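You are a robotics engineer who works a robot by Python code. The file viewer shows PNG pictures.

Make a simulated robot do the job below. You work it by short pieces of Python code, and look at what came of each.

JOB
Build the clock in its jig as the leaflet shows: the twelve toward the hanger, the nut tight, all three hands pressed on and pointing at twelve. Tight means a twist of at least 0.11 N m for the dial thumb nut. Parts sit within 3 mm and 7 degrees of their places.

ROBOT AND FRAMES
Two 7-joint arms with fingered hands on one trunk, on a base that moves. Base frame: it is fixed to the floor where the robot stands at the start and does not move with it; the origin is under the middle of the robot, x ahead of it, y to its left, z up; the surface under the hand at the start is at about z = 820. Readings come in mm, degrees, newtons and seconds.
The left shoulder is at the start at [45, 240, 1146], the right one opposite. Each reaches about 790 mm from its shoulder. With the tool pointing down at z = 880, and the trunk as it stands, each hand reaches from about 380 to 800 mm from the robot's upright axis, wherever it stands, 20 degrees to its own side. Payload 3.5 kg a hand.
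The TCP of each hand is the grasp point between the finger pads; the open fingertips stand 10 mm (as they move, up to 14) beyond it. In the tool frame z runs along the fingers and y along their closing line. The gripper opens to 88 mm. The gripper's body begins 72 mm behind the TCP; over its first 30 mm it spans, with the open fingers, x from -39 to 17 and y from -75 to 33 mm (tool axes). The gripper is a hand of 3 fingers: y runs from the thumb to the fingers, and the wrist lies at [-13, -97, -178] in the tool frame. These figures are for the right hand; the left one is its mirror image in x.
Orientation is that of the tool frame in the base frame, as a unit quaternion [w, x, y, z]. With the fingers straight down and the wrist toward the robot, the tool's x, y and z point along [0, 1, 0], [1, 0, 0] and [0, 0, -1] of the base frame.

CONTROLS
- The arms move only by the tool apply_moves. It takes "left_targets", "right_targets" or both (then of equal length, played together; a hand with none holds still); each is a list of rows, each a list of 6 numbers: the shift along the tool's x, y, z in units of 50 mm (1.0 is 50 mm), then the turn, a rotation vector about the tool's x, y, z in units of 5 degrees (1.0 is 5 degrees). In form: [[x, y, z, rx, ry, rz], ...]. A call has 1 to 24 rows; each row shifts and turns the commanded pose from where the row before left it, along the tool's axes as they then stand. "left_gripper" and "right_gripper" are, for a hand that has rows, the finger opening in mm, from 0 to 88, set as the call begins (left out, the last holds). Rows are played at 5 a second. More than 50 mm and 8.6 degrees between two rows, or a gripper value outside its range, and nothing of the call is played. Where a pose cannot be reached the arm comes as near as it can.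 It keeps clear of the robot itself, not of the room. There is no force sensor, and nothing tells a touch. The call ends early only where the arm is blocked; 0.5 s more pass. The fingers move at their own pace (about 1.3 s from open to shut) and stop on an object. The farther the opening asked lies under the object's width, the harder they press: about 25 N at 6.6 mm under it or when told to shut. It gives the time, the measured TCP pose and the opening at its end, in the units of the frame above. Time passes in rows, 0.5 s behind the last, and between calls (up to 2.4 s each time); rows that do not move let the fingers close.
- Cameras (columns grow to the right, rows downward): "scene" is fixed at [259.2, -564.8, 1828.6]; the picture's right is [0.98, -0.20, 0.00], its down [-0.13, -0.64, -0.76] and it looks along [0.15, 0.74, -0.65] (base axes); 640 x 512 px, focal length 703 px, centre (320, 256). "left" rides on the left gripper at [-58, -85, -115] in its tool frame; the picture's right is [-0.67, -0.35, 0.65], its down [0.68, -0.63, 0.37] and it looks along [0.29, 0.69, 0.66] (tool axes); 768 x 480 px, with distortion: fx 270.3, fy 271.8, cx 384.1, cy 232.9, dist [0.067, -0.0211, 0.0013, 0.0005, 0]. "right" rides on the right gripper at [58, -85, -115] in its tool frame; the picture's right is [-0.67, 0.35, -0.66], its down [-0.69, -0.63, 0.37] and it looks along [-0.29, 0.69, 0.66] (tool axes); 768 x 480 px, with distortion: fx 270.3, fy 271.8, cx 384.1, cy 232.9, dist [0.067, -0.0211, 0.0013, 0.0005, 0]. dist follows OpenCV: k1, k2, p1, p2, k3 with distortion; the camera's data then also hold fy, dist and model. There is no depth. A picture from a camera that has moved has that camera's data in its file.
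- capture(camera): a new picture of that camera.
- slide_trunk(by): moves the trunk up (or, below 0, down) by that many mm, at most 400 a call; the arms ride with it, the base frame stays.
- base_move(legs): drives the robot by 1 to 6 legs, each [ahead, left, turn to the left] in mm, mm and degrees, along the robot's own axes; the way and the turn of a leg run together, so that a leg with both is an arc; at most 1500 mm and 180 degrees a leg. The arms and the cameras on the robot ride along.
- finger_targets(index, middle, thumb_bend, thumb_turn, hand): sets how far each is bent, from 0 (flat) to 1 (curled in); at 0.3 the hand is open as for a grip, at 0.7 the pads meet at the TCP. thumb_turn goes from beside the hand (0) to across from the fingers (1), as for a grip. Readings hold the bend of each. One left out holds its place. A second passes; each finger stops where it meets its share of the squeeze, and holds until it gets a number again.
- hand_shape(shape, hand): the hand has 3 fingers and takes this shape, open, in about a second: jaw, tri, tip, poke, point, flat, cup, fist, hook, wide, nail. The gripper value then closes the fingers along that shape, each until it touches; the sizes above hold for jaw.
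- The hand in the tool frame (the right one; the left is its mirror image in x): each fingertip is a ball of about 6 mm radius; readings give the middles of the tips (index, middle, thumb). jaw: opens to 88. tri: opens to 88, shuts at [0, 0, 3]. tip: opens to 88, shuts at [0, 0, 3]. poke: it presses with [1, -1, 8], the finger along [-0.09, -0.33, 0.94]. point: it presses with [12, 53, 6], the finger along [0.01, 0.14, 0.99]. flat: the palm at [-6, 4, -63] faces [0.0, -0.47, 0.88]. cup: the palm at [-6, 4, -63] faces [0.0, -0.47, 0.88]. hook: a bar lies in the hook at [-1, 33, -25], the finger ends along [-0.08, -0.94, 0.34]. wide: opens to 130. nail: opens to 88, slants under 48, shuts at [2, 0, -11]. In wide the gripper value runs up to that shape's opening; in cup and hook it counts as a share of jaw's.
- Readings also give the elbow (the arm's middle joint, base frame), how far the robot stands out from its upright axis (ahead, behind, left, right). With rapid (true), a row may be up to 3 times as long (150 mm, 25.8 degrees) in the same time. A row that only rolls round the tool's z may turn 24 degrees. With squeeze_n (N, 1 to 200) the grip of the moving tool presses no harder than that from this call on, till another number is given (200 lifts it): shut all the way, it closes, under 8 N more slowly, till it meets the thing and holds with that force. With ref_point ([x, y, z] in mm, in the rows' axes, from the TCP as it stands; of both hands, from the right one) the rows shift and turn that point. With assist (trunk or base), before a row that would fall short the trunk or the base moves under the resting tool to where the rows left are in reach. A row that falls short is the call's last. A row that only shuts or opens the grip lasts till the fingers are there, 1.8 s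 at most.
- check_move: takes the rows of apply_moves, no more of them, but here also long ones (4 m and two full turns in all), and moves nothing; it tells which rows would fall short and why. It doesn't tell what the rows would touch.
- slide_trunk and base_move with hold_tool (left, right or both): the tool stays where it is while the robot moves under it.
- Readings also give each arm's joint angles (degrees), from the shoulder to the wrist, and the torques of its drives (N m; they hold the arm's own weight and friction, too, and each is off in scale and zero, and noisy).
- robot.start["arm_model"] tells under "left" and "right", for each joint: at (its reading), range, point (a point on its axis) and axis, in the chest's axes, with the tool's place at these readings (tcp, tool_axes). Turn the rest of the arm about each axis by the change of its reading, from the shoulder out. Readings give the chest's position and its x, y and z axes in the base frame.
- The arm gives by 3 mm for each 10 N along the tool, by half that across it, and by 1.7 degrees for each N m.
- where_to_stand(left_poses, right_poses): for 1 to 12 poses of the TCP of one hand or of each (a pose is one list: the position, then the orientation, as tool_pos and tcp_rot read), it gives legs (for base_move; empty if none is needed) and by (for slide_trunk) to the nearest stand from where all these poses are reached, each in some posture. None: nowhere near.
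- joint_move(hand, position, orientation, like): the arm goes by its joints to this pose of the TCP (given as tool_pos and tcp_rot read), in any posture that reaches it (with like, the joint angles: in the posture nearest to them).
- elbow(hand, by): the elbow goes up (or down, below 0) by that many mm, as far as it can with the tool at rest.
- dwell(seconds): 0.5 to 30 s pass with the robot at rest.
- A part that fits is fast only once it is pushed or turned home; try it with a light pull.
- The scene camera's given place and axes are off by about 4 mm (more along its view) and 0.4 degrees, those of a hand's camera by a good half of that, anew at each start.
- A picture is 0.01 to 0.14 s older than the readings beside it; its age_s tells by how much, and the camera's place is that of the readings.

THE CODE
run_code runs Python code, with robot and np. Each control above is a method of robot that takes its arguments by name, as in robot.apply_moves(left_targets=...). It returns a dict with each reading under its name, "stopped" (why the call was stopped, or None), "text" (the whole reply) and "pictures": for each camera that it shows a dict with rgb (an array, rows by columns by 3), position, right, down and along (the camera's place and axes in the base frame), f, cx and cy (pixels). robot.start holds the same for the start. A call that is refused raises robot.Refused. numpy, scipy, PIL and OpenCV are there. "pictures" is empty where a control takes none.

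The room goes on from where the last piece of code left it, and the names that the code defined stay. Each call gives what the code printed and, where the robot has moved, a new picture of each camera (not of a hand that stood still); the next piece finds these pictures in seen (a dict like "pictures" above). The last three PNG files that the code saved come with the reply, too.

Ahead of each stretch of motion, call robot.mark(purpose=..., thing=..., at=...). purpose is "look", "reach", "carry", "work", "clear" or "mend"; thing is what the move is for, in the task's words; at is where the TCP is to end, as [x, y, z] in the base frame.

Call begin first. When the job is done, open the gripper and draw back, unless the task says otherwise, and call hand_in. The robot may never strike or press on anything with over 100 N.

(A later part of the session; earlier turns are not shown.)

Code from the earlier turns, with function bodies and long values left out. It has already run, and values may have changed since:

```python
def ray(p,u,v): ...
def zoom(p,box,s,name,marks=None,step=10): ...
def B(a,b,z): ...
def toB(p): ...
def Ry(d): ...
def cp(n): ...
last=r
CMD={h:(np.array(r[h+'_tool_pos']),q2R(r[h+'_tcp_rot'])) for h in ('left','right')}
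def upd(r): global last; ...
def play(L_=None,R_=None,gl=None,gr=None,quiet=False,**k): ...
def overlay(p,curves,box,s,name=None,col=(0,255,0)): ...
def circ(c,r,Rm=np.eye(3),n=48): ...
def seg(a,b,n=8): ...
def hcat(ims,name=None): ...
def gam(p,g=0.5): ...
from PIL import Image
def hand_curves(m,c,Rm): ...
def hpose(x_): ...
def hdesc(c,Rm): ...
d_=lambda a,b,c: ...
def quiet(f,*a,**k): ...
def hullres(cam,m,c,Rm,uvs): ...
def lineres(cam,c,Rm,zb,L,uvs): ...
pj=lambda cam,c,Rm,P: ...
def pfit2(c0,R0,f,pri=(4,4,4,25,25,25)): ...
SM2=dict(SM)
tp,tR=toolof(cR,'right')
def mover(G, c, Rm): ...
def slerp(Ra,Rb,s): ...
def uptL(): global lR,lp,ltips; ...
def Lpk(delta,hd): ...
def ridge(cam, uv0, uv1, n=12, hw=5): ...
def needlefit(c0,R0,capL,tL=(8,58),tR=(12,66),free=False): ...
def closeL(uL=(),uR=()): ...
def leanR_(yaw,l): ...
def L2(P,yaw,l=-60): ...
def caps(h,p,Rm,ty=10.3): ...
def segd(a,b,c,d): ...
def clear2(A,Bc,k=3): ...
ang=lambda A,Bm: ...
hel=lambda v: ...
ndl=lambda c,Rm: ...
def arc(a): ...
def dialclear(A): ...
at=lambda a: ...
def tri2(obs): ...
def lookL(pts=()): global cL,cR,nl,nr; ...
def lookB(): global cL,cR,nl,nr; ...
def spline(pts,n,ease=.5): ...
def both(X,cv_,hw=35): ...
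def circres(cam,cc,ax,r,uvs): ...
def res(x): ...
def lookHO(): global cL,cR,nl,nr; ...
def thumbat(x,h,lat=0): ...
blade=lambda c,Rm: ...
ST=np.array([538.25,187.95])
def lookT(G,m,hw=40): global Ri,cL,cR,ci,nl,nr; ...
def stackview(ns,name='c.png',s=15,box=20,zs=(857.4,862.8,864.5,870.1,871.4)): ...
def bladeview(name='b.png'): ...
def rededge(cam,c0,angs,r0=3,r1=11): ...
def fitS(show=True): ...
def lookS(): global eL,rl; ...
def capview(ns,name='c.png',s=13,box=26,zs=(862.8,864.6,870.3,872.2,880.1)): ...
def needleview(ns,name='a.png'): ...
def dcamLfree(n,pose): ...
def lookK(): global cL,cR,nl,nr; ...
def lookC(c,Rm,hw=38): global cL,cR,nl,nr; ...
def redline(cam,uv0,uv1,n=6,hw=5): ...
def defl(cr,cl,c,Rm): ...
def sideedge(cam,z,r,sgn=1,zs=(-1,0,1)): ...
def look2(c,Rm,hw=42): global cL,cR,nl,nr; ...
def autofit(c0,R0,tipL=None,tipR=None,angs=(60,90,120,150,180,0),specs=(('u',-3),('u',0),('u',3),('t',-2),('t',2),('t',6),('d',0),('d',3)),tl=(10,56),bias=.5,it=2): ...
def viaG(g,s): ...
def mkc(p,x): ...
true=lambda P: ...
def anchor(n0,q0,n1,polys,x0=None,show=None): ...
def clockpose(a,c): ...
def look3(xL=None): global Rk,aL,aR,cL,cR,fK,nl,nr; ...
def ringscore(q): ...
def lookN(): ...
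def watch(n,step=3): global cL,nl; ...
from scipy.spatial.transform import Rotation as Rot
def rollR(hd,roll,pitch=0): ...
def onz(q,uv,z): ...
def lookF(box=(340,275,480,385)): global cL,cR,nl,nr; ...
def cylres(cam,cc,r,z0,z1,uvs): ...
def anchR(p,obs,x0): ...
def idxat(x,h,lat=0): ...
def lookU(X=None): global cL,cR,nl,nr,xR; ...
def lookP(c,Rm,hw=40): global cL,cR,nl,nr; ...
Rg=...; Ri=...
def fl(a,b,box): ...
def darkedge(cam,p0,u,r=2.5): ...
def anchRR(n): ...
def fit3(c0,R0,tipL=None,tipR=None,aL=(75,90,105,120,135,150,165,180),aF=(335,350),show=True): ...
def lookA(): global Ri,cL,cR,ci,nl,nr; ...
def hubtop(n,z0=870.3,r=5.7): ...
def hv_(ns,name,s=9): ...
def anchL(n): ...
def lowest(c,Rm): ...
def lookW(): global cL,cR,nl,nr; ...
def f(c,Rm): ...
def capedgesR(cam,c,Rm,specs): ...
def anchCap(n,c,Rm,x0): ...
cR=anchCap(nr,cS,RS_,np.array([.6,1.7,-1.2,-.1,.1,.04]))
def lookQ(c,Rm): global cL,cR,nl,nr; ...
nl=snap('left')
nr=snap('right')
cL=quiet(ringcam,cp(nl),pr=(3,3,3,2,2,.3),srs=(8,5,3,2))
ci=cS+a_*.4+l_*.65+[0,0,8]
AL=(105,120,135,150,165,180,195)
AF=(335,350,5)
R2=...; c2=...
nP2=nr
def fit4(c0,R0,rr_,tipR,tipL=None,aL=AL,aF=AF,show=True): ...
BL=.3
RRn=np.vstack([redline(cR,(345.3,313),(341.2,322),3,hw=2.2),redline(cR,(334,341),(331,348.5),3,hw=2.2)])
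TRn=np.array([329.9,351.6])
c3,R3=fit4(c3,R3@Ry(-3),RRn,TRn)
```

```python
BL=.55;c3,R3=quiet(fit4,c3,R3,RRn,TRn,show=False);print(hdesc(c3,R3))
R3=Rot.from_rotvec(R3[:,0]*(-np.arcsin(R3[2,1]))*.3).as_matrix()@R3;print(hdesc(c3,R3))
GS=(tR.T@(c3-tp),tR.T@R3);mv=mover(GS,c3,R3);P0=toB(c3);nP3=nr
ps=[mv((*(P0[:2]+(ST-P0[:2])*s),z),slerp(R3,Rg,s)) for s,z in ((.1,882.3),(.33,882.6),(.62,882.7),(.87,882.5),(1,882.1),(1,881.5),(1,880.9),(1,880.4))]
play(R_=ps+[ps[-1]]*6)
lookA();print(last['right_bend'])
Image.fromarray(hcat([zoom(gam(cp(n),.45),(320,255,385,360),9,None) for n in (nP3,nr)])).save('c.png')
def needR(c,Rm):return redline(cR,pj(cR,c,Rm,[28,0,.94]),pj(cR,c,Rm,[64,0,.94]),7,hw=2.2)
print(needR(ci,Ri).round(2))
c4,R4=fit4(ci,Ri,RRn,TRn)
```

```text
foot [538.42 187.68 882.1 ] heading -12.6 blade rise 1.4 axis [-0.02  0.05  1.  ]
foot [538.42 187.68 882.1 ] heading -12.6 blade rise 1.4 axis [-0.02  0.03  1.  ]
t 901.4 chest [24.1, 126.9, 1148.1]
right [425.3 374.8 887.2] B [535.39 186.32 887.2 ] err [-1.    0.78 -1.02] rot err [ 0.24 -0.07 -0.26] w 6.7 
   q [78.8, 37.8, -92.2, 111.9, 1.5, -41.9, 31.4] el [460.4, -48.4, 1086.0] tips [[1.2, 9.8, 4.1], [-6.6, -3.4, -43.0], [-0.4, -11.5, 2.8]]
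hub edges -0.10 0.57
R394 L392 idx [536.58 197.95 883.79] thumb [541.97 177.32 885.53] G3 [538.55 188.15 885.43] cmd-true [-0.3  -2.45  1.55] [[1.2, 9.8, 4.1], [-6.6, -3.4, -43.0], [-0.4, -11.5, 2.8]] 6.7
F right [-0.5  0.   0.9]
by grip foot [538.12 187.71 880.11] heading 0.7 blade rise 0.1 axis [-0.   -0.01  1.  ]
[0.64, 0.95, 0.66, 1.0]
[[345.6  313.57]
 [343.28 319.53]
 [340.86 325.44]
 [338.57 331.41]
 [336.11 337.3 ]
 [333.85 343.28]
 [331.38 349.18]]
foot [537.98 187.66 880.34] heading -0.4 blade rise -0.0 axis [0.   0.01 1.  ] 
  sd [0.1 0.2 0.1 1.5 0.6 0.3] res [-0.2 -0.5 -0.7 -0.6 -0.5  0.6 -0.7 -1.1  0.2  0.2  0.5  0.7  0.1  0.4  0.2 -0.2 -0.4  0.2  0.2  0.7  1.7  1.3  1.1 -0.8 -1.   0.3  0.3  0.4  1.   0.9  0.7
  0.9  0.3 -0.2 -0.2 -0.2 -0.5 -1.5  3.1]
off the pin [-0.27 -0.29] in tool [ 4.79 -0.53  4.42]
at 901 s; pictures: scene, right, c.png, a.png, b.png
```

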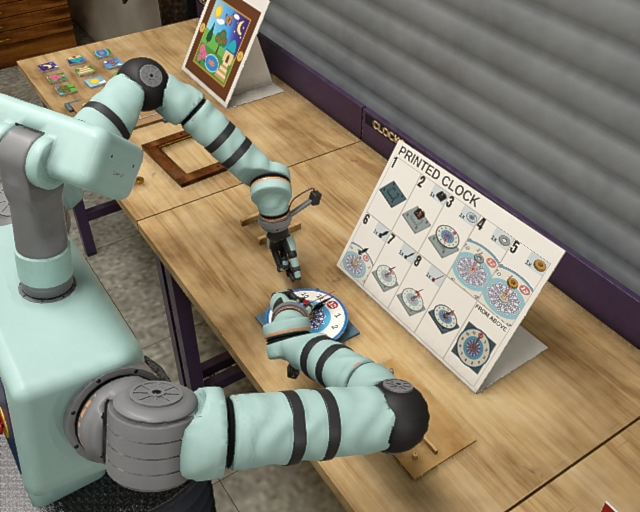

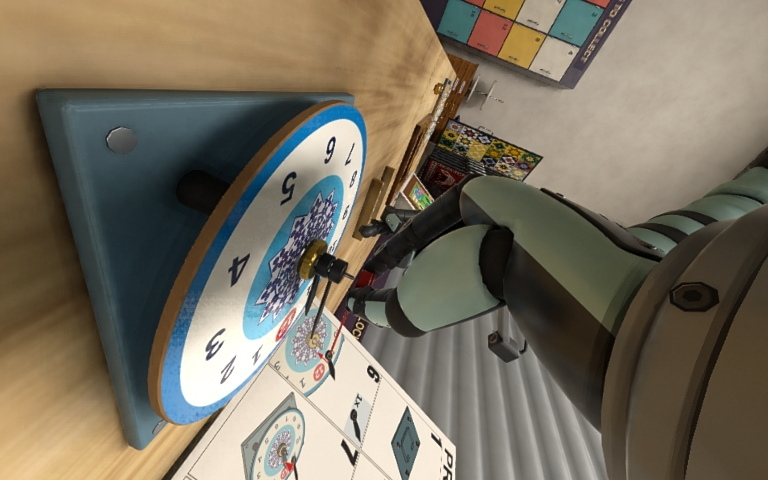

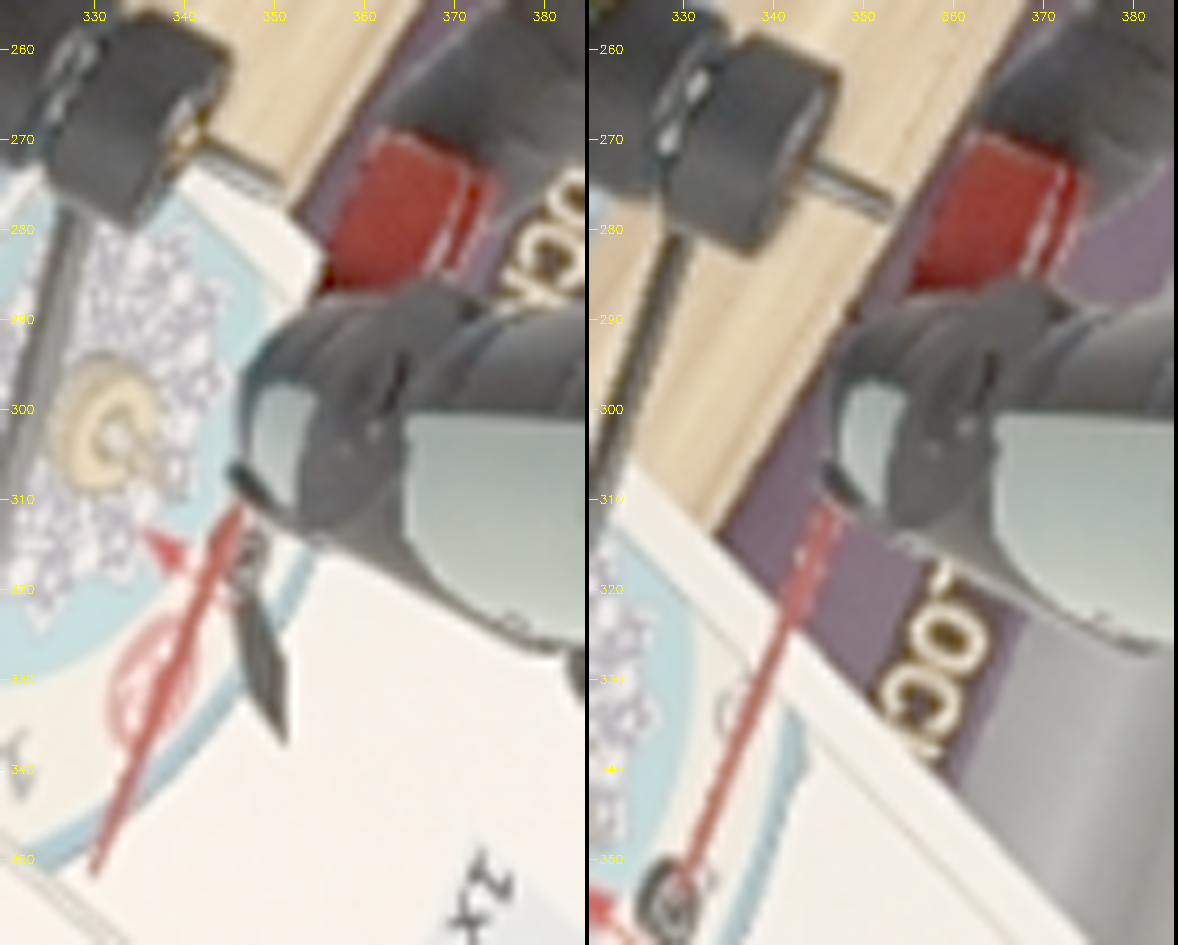

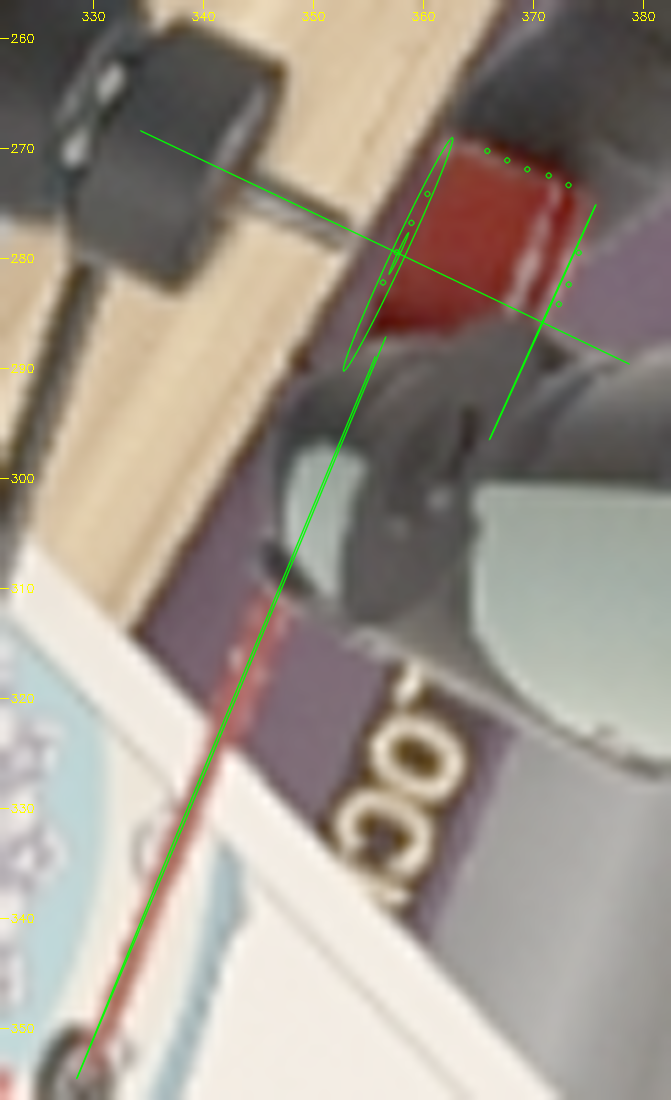

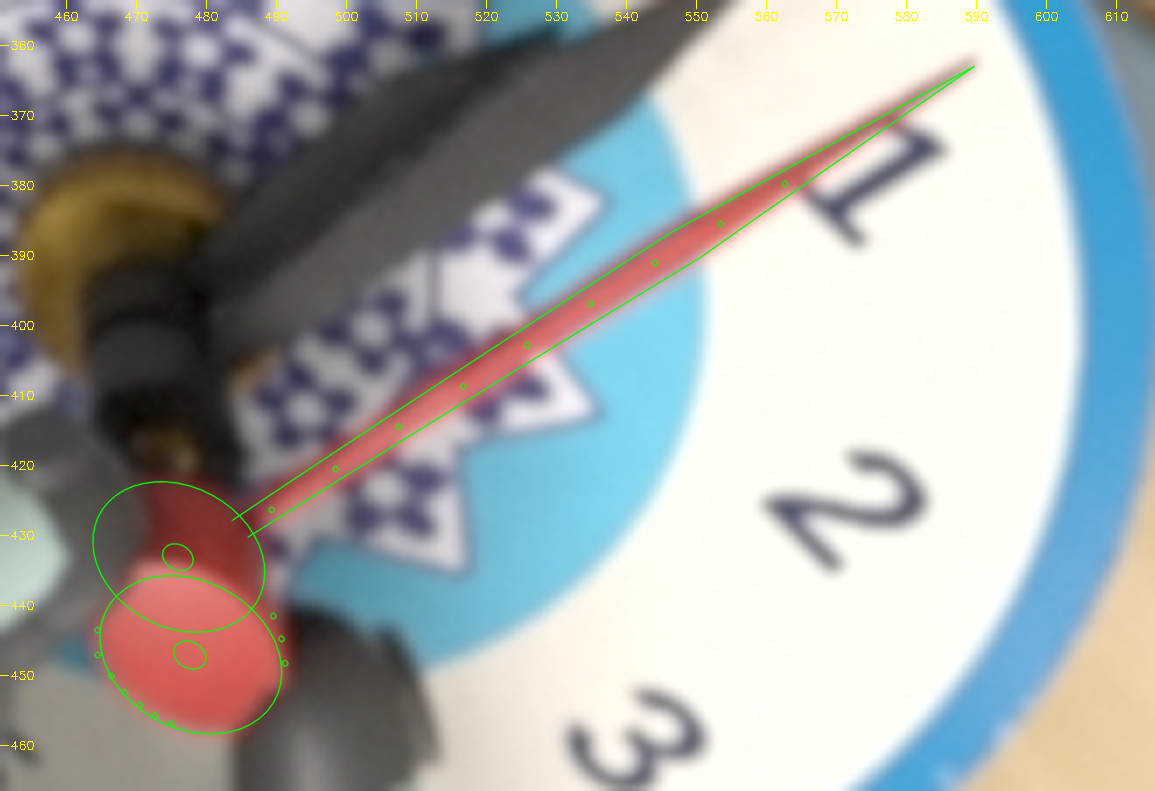

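```python
RRn=needR(ci,Ri);TRn=np.array([329.3,353.]);c4,R4=fit4(c4,R4,RRn,TRn,tipL=np.array([589.6,362.2]),show=False)
GS=(tR.T@(c4-tp),tR.T@R4);pc,Rc=CMD['right'];dxy=-(toB(c4)[:2]-ST)*.75;dz=878.3-toB(c4)[2];print(dxy,dz);nP4=nr
robot.mark(purpose='work',thing='second hand (thread it on the pin)',at=[float(v) for v in pc-[0,0,8]])
ps=[(pc+d_(*(dxy*min(1,2*s)),dz*s),Rc) for s in (.2,.4,.6,.8,1)]
play(R_=ps+[ps[-1]]*6)
lookA();c5,R5=fit4(ci,Ri,needR(ci,Ri),TRn)
Image.fromarray(hcat([zoom(gam(cp(n),.45),(320,255,385,360),9,None) for n in (nP4,nr)])).save('c.png')
```

```text
foot [538.08 187.75 880.43] heading -0.2 blade rise 0.2 axis [-0.    0.01  1.  ] 
  sd [0.1 0.2 0.1 1.4 0.6 0.2] res [-0.1 -0.3 -0.6 -0.5 -0.4  0.7 -0.8 -1.2  0.1  0.2  0.6  0.7  0.1  0.5  0.2 -0.2 -0.4  0.1  0.1  0.7  0.4  0.4 -0.   0.1 -0.4 -0.3  0.4  0.3  0.4  1.   0.9
  0.4  0.6  0.   0.1  0.1  0.  -0.2 -0.   1.4 -0.9  1.7]
off the pin [-0.17 -0.2 ] in tool [ 4.66 -0.48  4.48]
[0.13 0.15] -2.1287237340709453
t 903.7 chest [24.1, 126.8, 1148.1]
right [426.  374.  886.4] B [535.73 185.32 886.4 ] err [-0.36 -0.21  0.3 ] rot err [ 0.24 -0.07 -0.26] w 6.7 
   q [78.6, 37.8, -92.2, 111.7, 1.2, -41.8, 31.4] el [460.4, -49.2, 1083.2] tips [[1.2, 9.8, 4.1], [-6.6, -3.4, -43.0], [-0.4, -11.5, 2.8]]
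hub edges -0.05 0.67
R395 L393 idx [536.57 197.74 882.27] thumb [541.93 177.1  884.02] G3 [538.53 187.94 883.91] cmd-true [-0.15 -2.08  0.94] [[1.2, 9.8, 4.1], [-6.6, -3.4, -43.0], [-0.4, -11.5, 2.8]] 6.7
F right [-1.1 -0.4  1.4]
by grip foot [538.05 187.53 878.92] heading -0.3 blade rise 0.2 axis [-0.    0.01  1.  ]
foot [538.   187.48 878.92] heading -0.2 blade rise 0.2 axis [-0.    0.01  1.  ] 
  sd [0.1 0.2 0.1 1.4 0.6 0.2] res [-0.2 -0.3 -0.7 -0.8 -0.   0.3 -0.8 -1.6  0.4  0.4  0.5  0.5 -0.   0.3  0.4 -0.1 -0.3 -0.1  0.1  0.5  0.4  0.4  0.2  0.1 -0.7 -0.3  0.5  0.1  0.5  0.9  0.7
  0.2  0.8 -0.1 -0.1  0.3 -0.3 -0.6  0.   1.2]
off the pin [-0.25 -0.47] in tool [ 4.69 -0.52  4.42]
at 904 s; pictures: scene, a.png, b.png, c.png
```

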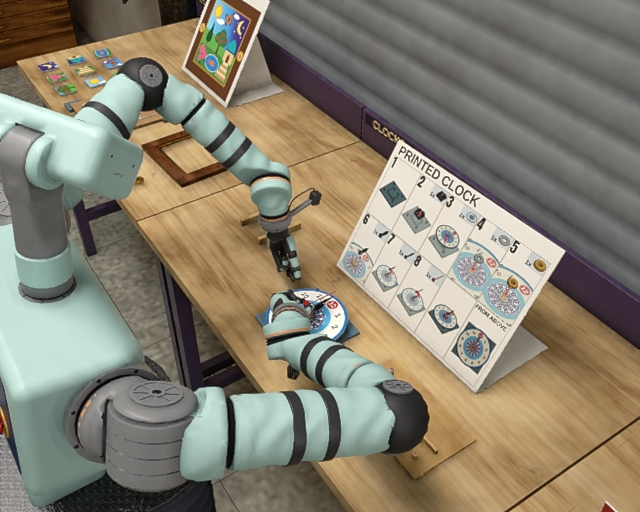

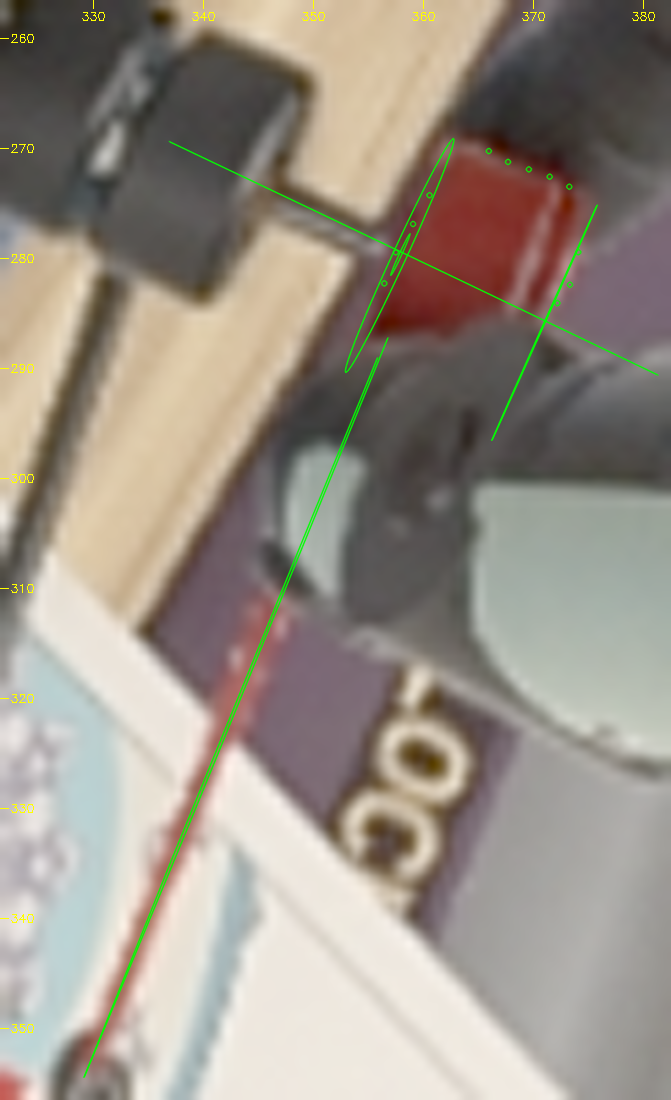

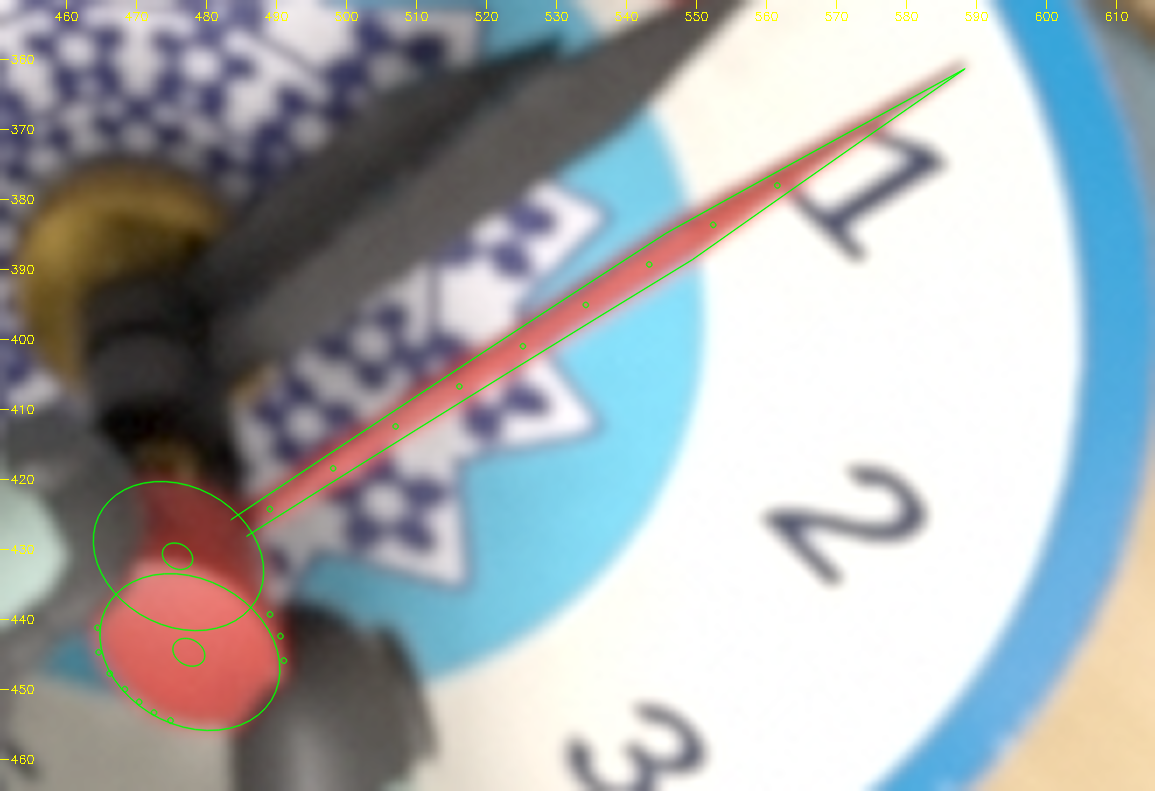

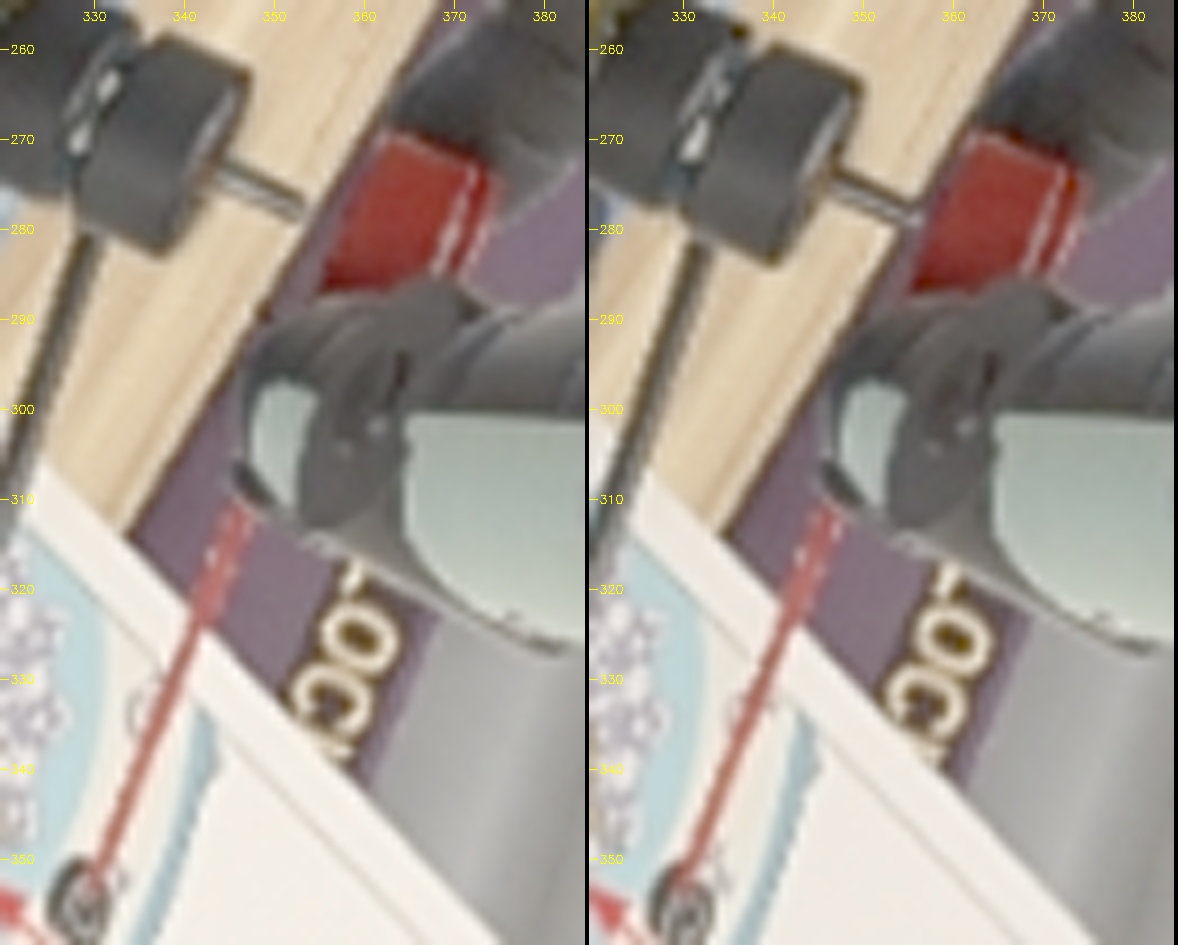

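```python
def step(v,n=2,wait=5,show=True):
    global c5,R5,GS,nP4
    pc,Rc=CMD['right'];nP4=nr;old=toB(c5)
    ps=[(pc+d_(*v)*(k+1)/n,Rc) for k in range(n)]
    play(R_=ps+[ps[-1]]*wait,quiet=True);print(last['t'],last['right_joint angles'],last['right_gripper_width'])
    lookA()
    Image.fromarray(hcat([zoom(gam(cp(n_),.45),(320,255,385,360),9,None) for n_ in (nP4,nr)])).save('c.png')
    c5,R5=fit4(ci,Ri,needR(ci,Ri),TRn,show=show);print('moved',(toB(c5)-old).round(2))
step((.18,.32,-.4))
```

```text
905.2 [78.6, 37.6, -92.2, 111.5, 1.2, -41.8, 31.3] 6.7
hub edges -0.04 0.66
R396 L394 idx [536.83 198.67 881.68] thumb [542.18 178.03 883.42] G3 [538.78 188.87 883.32] cmd-true [-0.23 -2.69  1.13] [[1.2, 9.8, 4.1], [-6.6, -3.4, -43.0], [-0.4, -11.5, 2.8]] 6.7
F right [0.1 0.6 0.1]
by grip foot [538.31 188.46 878.32] heading -0.3 blade rise 0.2 axis [-0.    0.01  1.  ]
foot [538.24 188.29 878.3 ] heading -0.1 blade rise 0.2 axis [-0.    0.05  1.  ] 
  sd [0.1 0.2 0.1 2.2 1.  0.3] res [-0.5 -0.5 -0.2  0.1  0.1  0.  -1.2 -1.4  0.3  0.9  0.   1.   0.1 -0.1  0.5 -0.7 -0.3  0.4  0.1  0.6  0.3  0.3  0.3 -0.1 -0.6 -0.4  0.4  0.3  0.3  0.7  0.4
  0.3  0.7 -0.1  0.1 -0.  -0.1 -0.3  0.1  1.2]
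off the pin [-0.01  0.34] in tool [ 4.73 -0.62  4.39]
moved [ 0.24  0.82 -0.62]
at 905 s; pictures: scene, c.png, a.png, b.png
```

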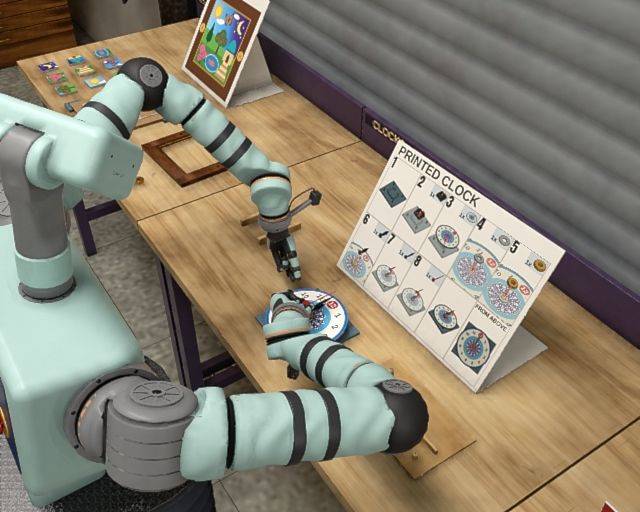

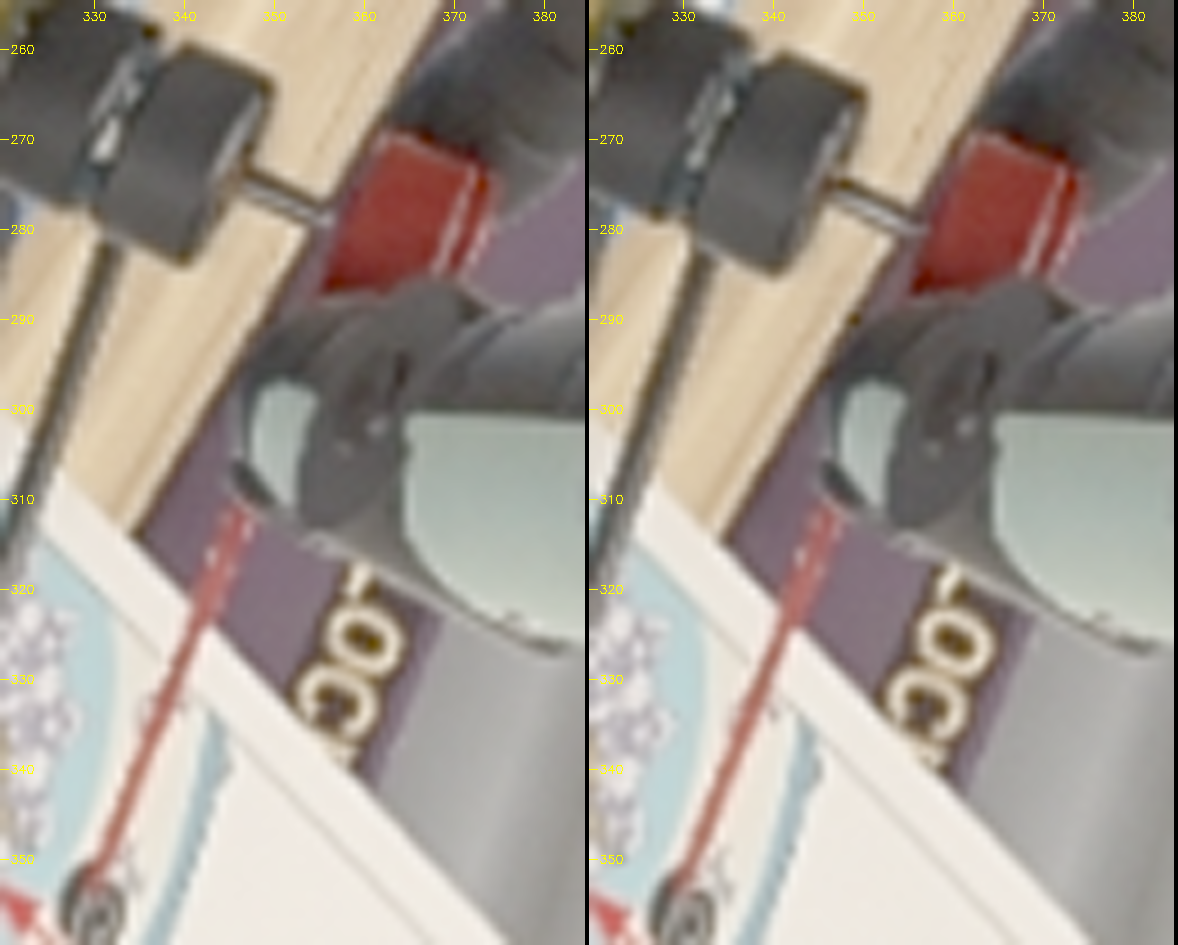

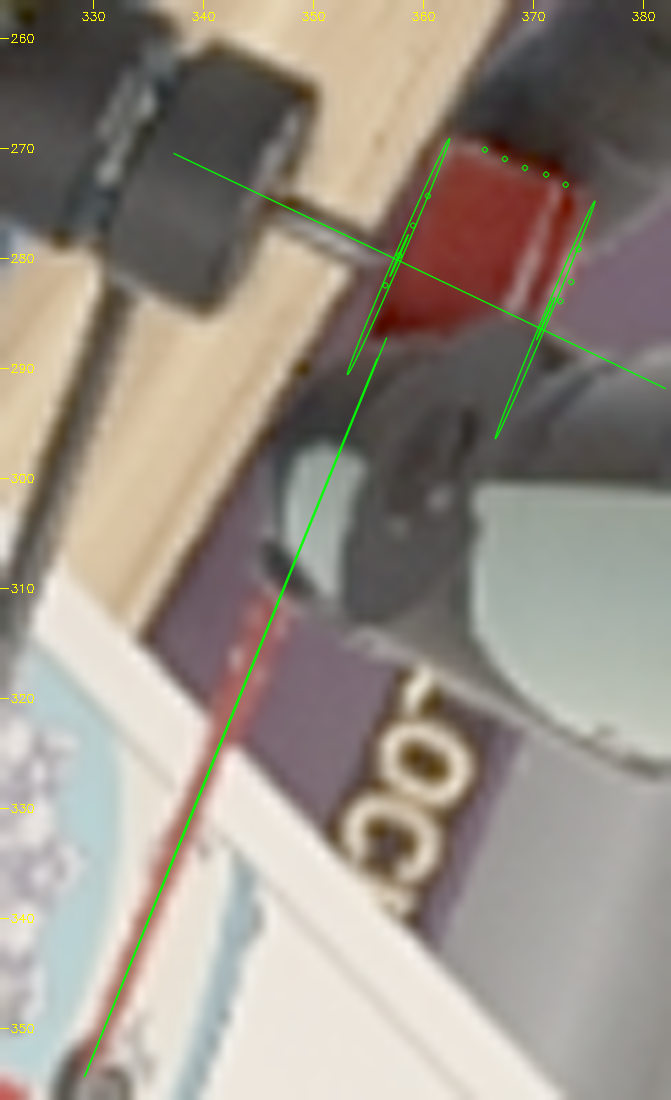

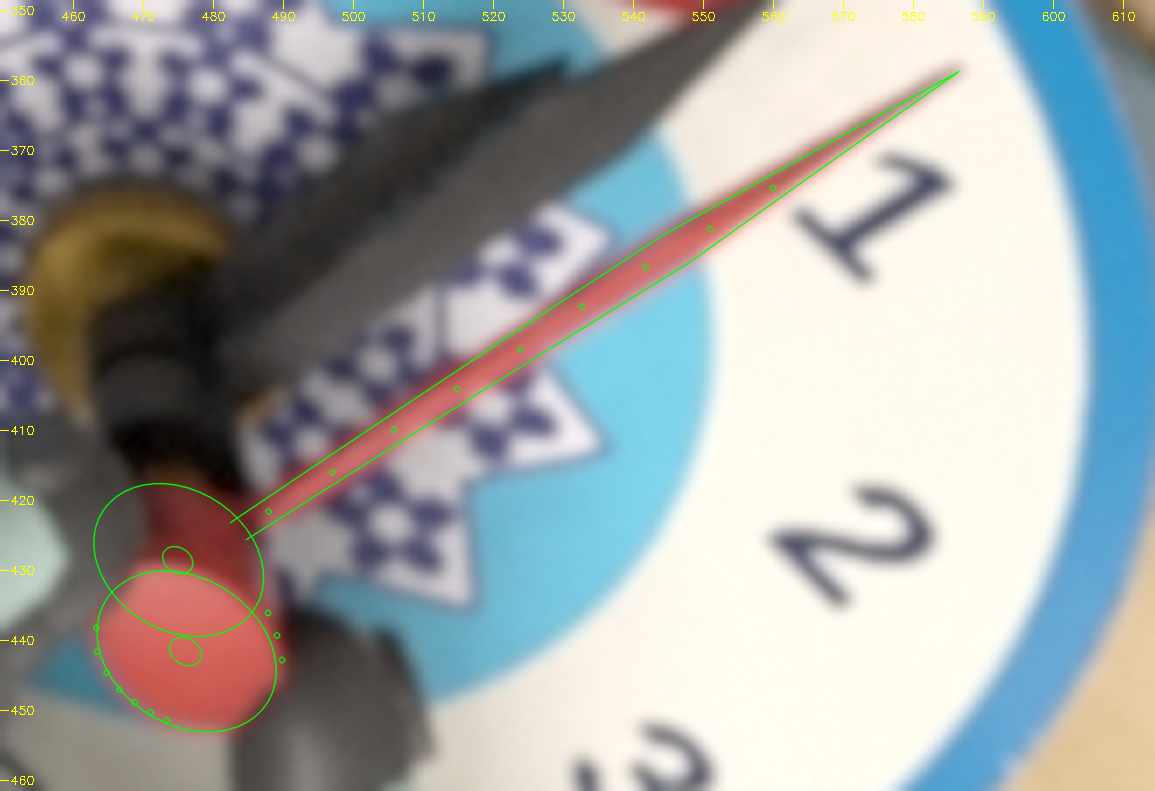

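```python
pc,Rc=CMD['right'];nP4=nr;old=toB(c5)
ps=[(pc+d_(*v),Rc) for v in ((.02,-.15,-.3),(.04,-.15,-.65),(.05,-.15,-1.0),(.05,-.15,-1.4))]
play(R_=ps+[ps[-1]]*2,quiet=True);print(last['t'],last['right_joint angles'],last['right_gripper_width'])
lookA()
Image.fromarray(hcat([zoom(gam(cp(n_),.45),(320,255,385,360),9,None) for n_ in (nP4,nr)])).save('c.png')
c5,R5=fit4(ci,Ri,needR(ci,Ri),TRn);print('moved',(toB(c5)-old).round(2))
```

```text
906.5 [78.4, 37.3, -92.2, 111.2, 1.0, -41.7, 31.3] 6.7
hub edges -0.13 0.70
R397 L395 idx [536.87 198.68 880.32] thumb [542.27 178.04 882.05] G3 [538.84 188.87 881.95] cmd-true [-0.24 -2.85  1.1 ] [[1.2, 9.8, 4.1], [-6.6, -3.4, -43.0], [-0.4, -11.5, 2.8]] 6.7
F right [-0.1 -0.4  0.8]
by grip foot [538.37 188.47 876.96] heading -0.2 blade rise 0.2 axis [-0.    0.01  1.  ]
foot [538.11 187.91 877.24] heading 0.3 blade rise -1.3 axis [0.02 0.06 1.  ] 
  sd [0.1 0.2 0.1 2.1 0.9 0.3] res [-0.7 -0.5  0.1  0.  -0.   0.5 -0.6 -0.6  0.7  0.3  0.1  0.6  0.3  0.5  0.1 -0.9 -0.4  0.3  0.1  1.3  1.   0.7  0.5 -0.1 -0.6 -0.7  0.5  0.6  0.5  0.4 -0.2
  0.5  0.2 -0.  -0.5 -0.2 -0.  -0.5 -2.4 -0.3]
off the pin [-0.14 -0.04] in tool [ 4.6  -0.94  3.99]
moved [-0.13 -0.38 -1.06]
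at 907 s; pictures: scene, c.png, a.png, b.png
```

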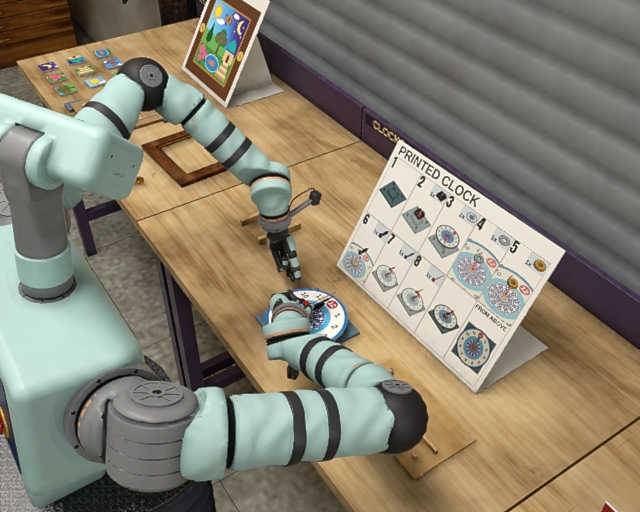

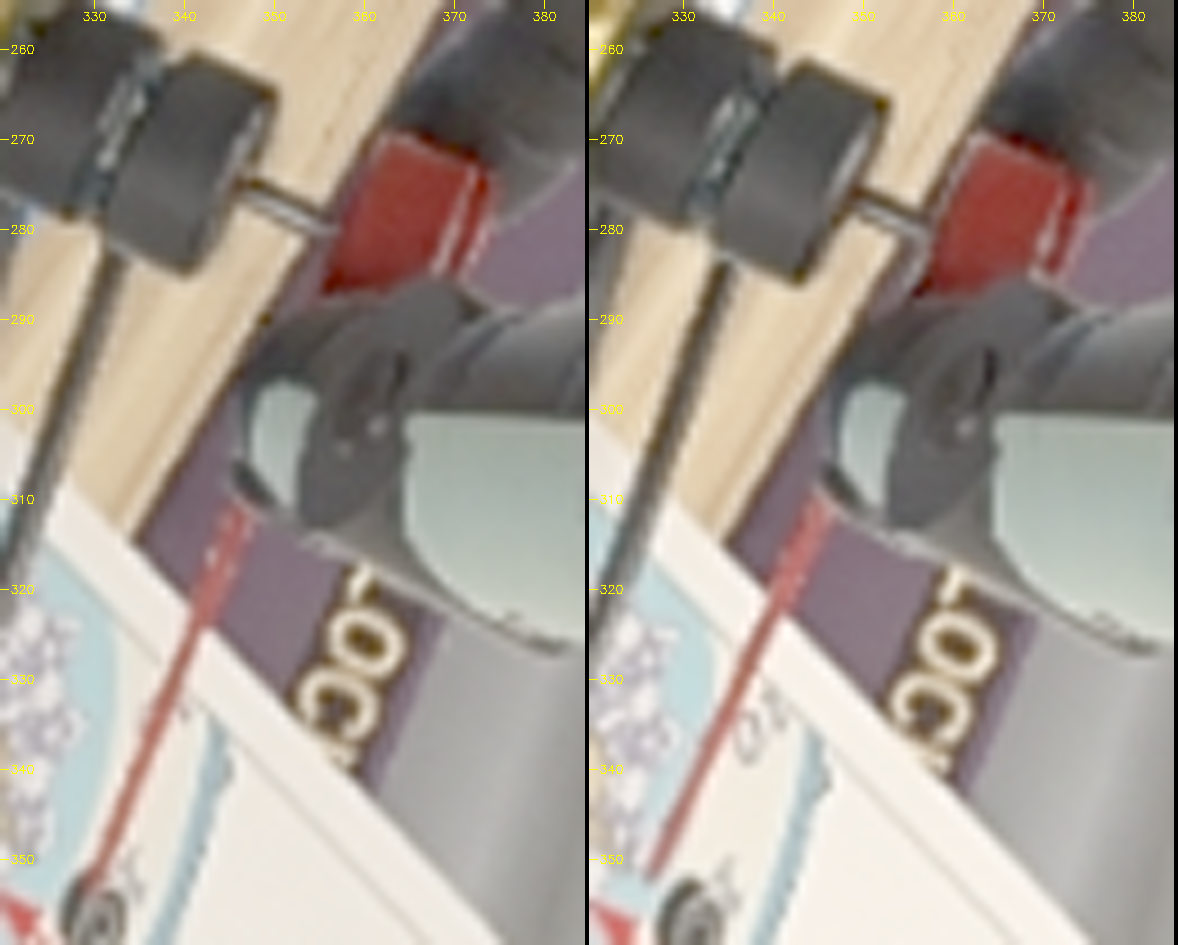

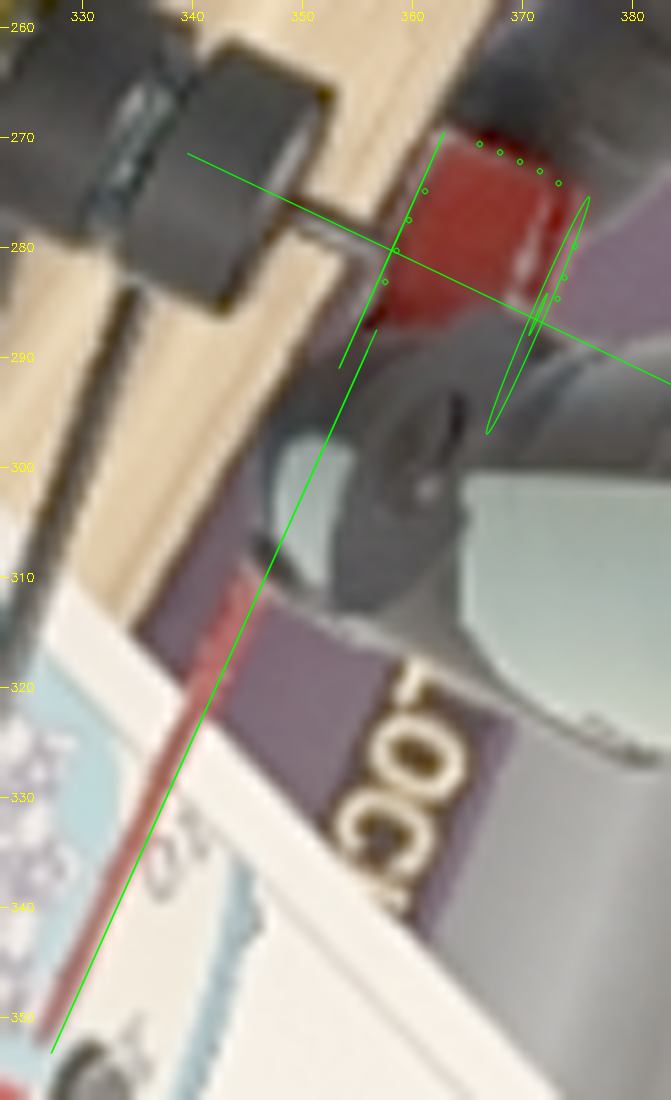

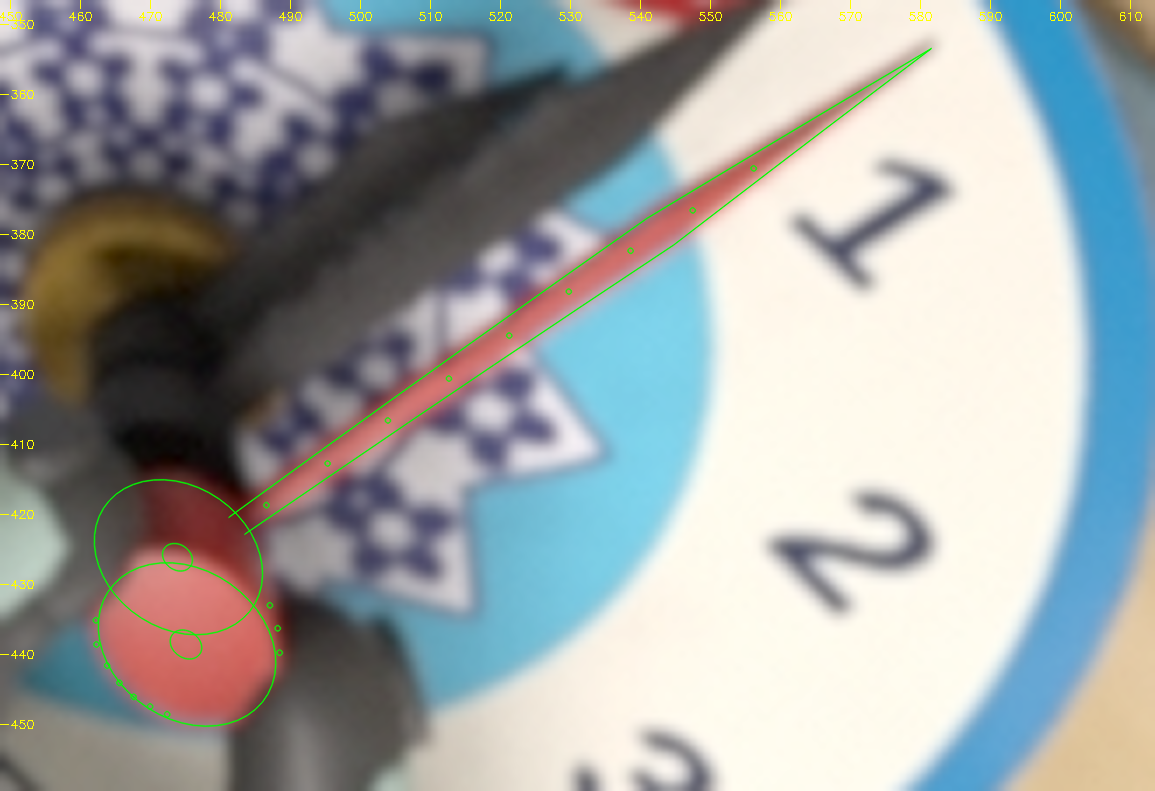

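```python
lookA()
Image.fromarray(hcat([zoom(gam(cp(nr),.45),(300,250,390,365),9,None)])).save('c.png')
TRn=np.array([326.3,352.])
c6,R6=fit4(c5,R5,needR(c5,R5),TRn)
print(hdesc(c6,R6))
```

```text
hub edges -0.14 0.71
R398 L396 idx [536.86 198.67 880.32] thumb [542.27 178.04 882.05] G3 [538.84 188.87 881.95] cmd-true [-0.24 -2.84  1.1 ] [[1.2, 9.8, 4.1], [-6.6, -3.4, -43.0], [-0.4, -11.5, 2.8]] 6.7
F right [-0.1 -0.4  0.8]
by grip foot [538.37 188.47 876.96] heading -0.2 blade rise 0.2 axis [-0.    0.01  1.  ]
foot [538.05 187.93 877.24] heading -0.1 blade rise -1.8 axis [0.03 0.05 1.  ] 
  sd [0.1 0.2 0.1 2.1 0.8 0.3] res [-0.7 -0.6 -0.1  0.1  0.1  0.5 -0.4 -0.2  0.6  0.1 -0.   0.6  0.4  0.6  0.1 -0.9 -0.4  0.4  0.1  0.7  0.5  0.4  0.3 -0.5 -0.9  0.   0.2  0.5  0.5  0.4 -0.2
  0.5  0.2 -0.3 -0.6 -0.2 -0.  -0.1 -0.1  1.1]
off the pin [-0.2  -0.02] in tool [ 4.62 -0.9   3.94]
foot [538.05 187.93 877.24] heading -0.1 blade rise -1.8 axis [0.03 0.05 1.  ]
at 907 s; pictures: c.png, a.png, b.png
```

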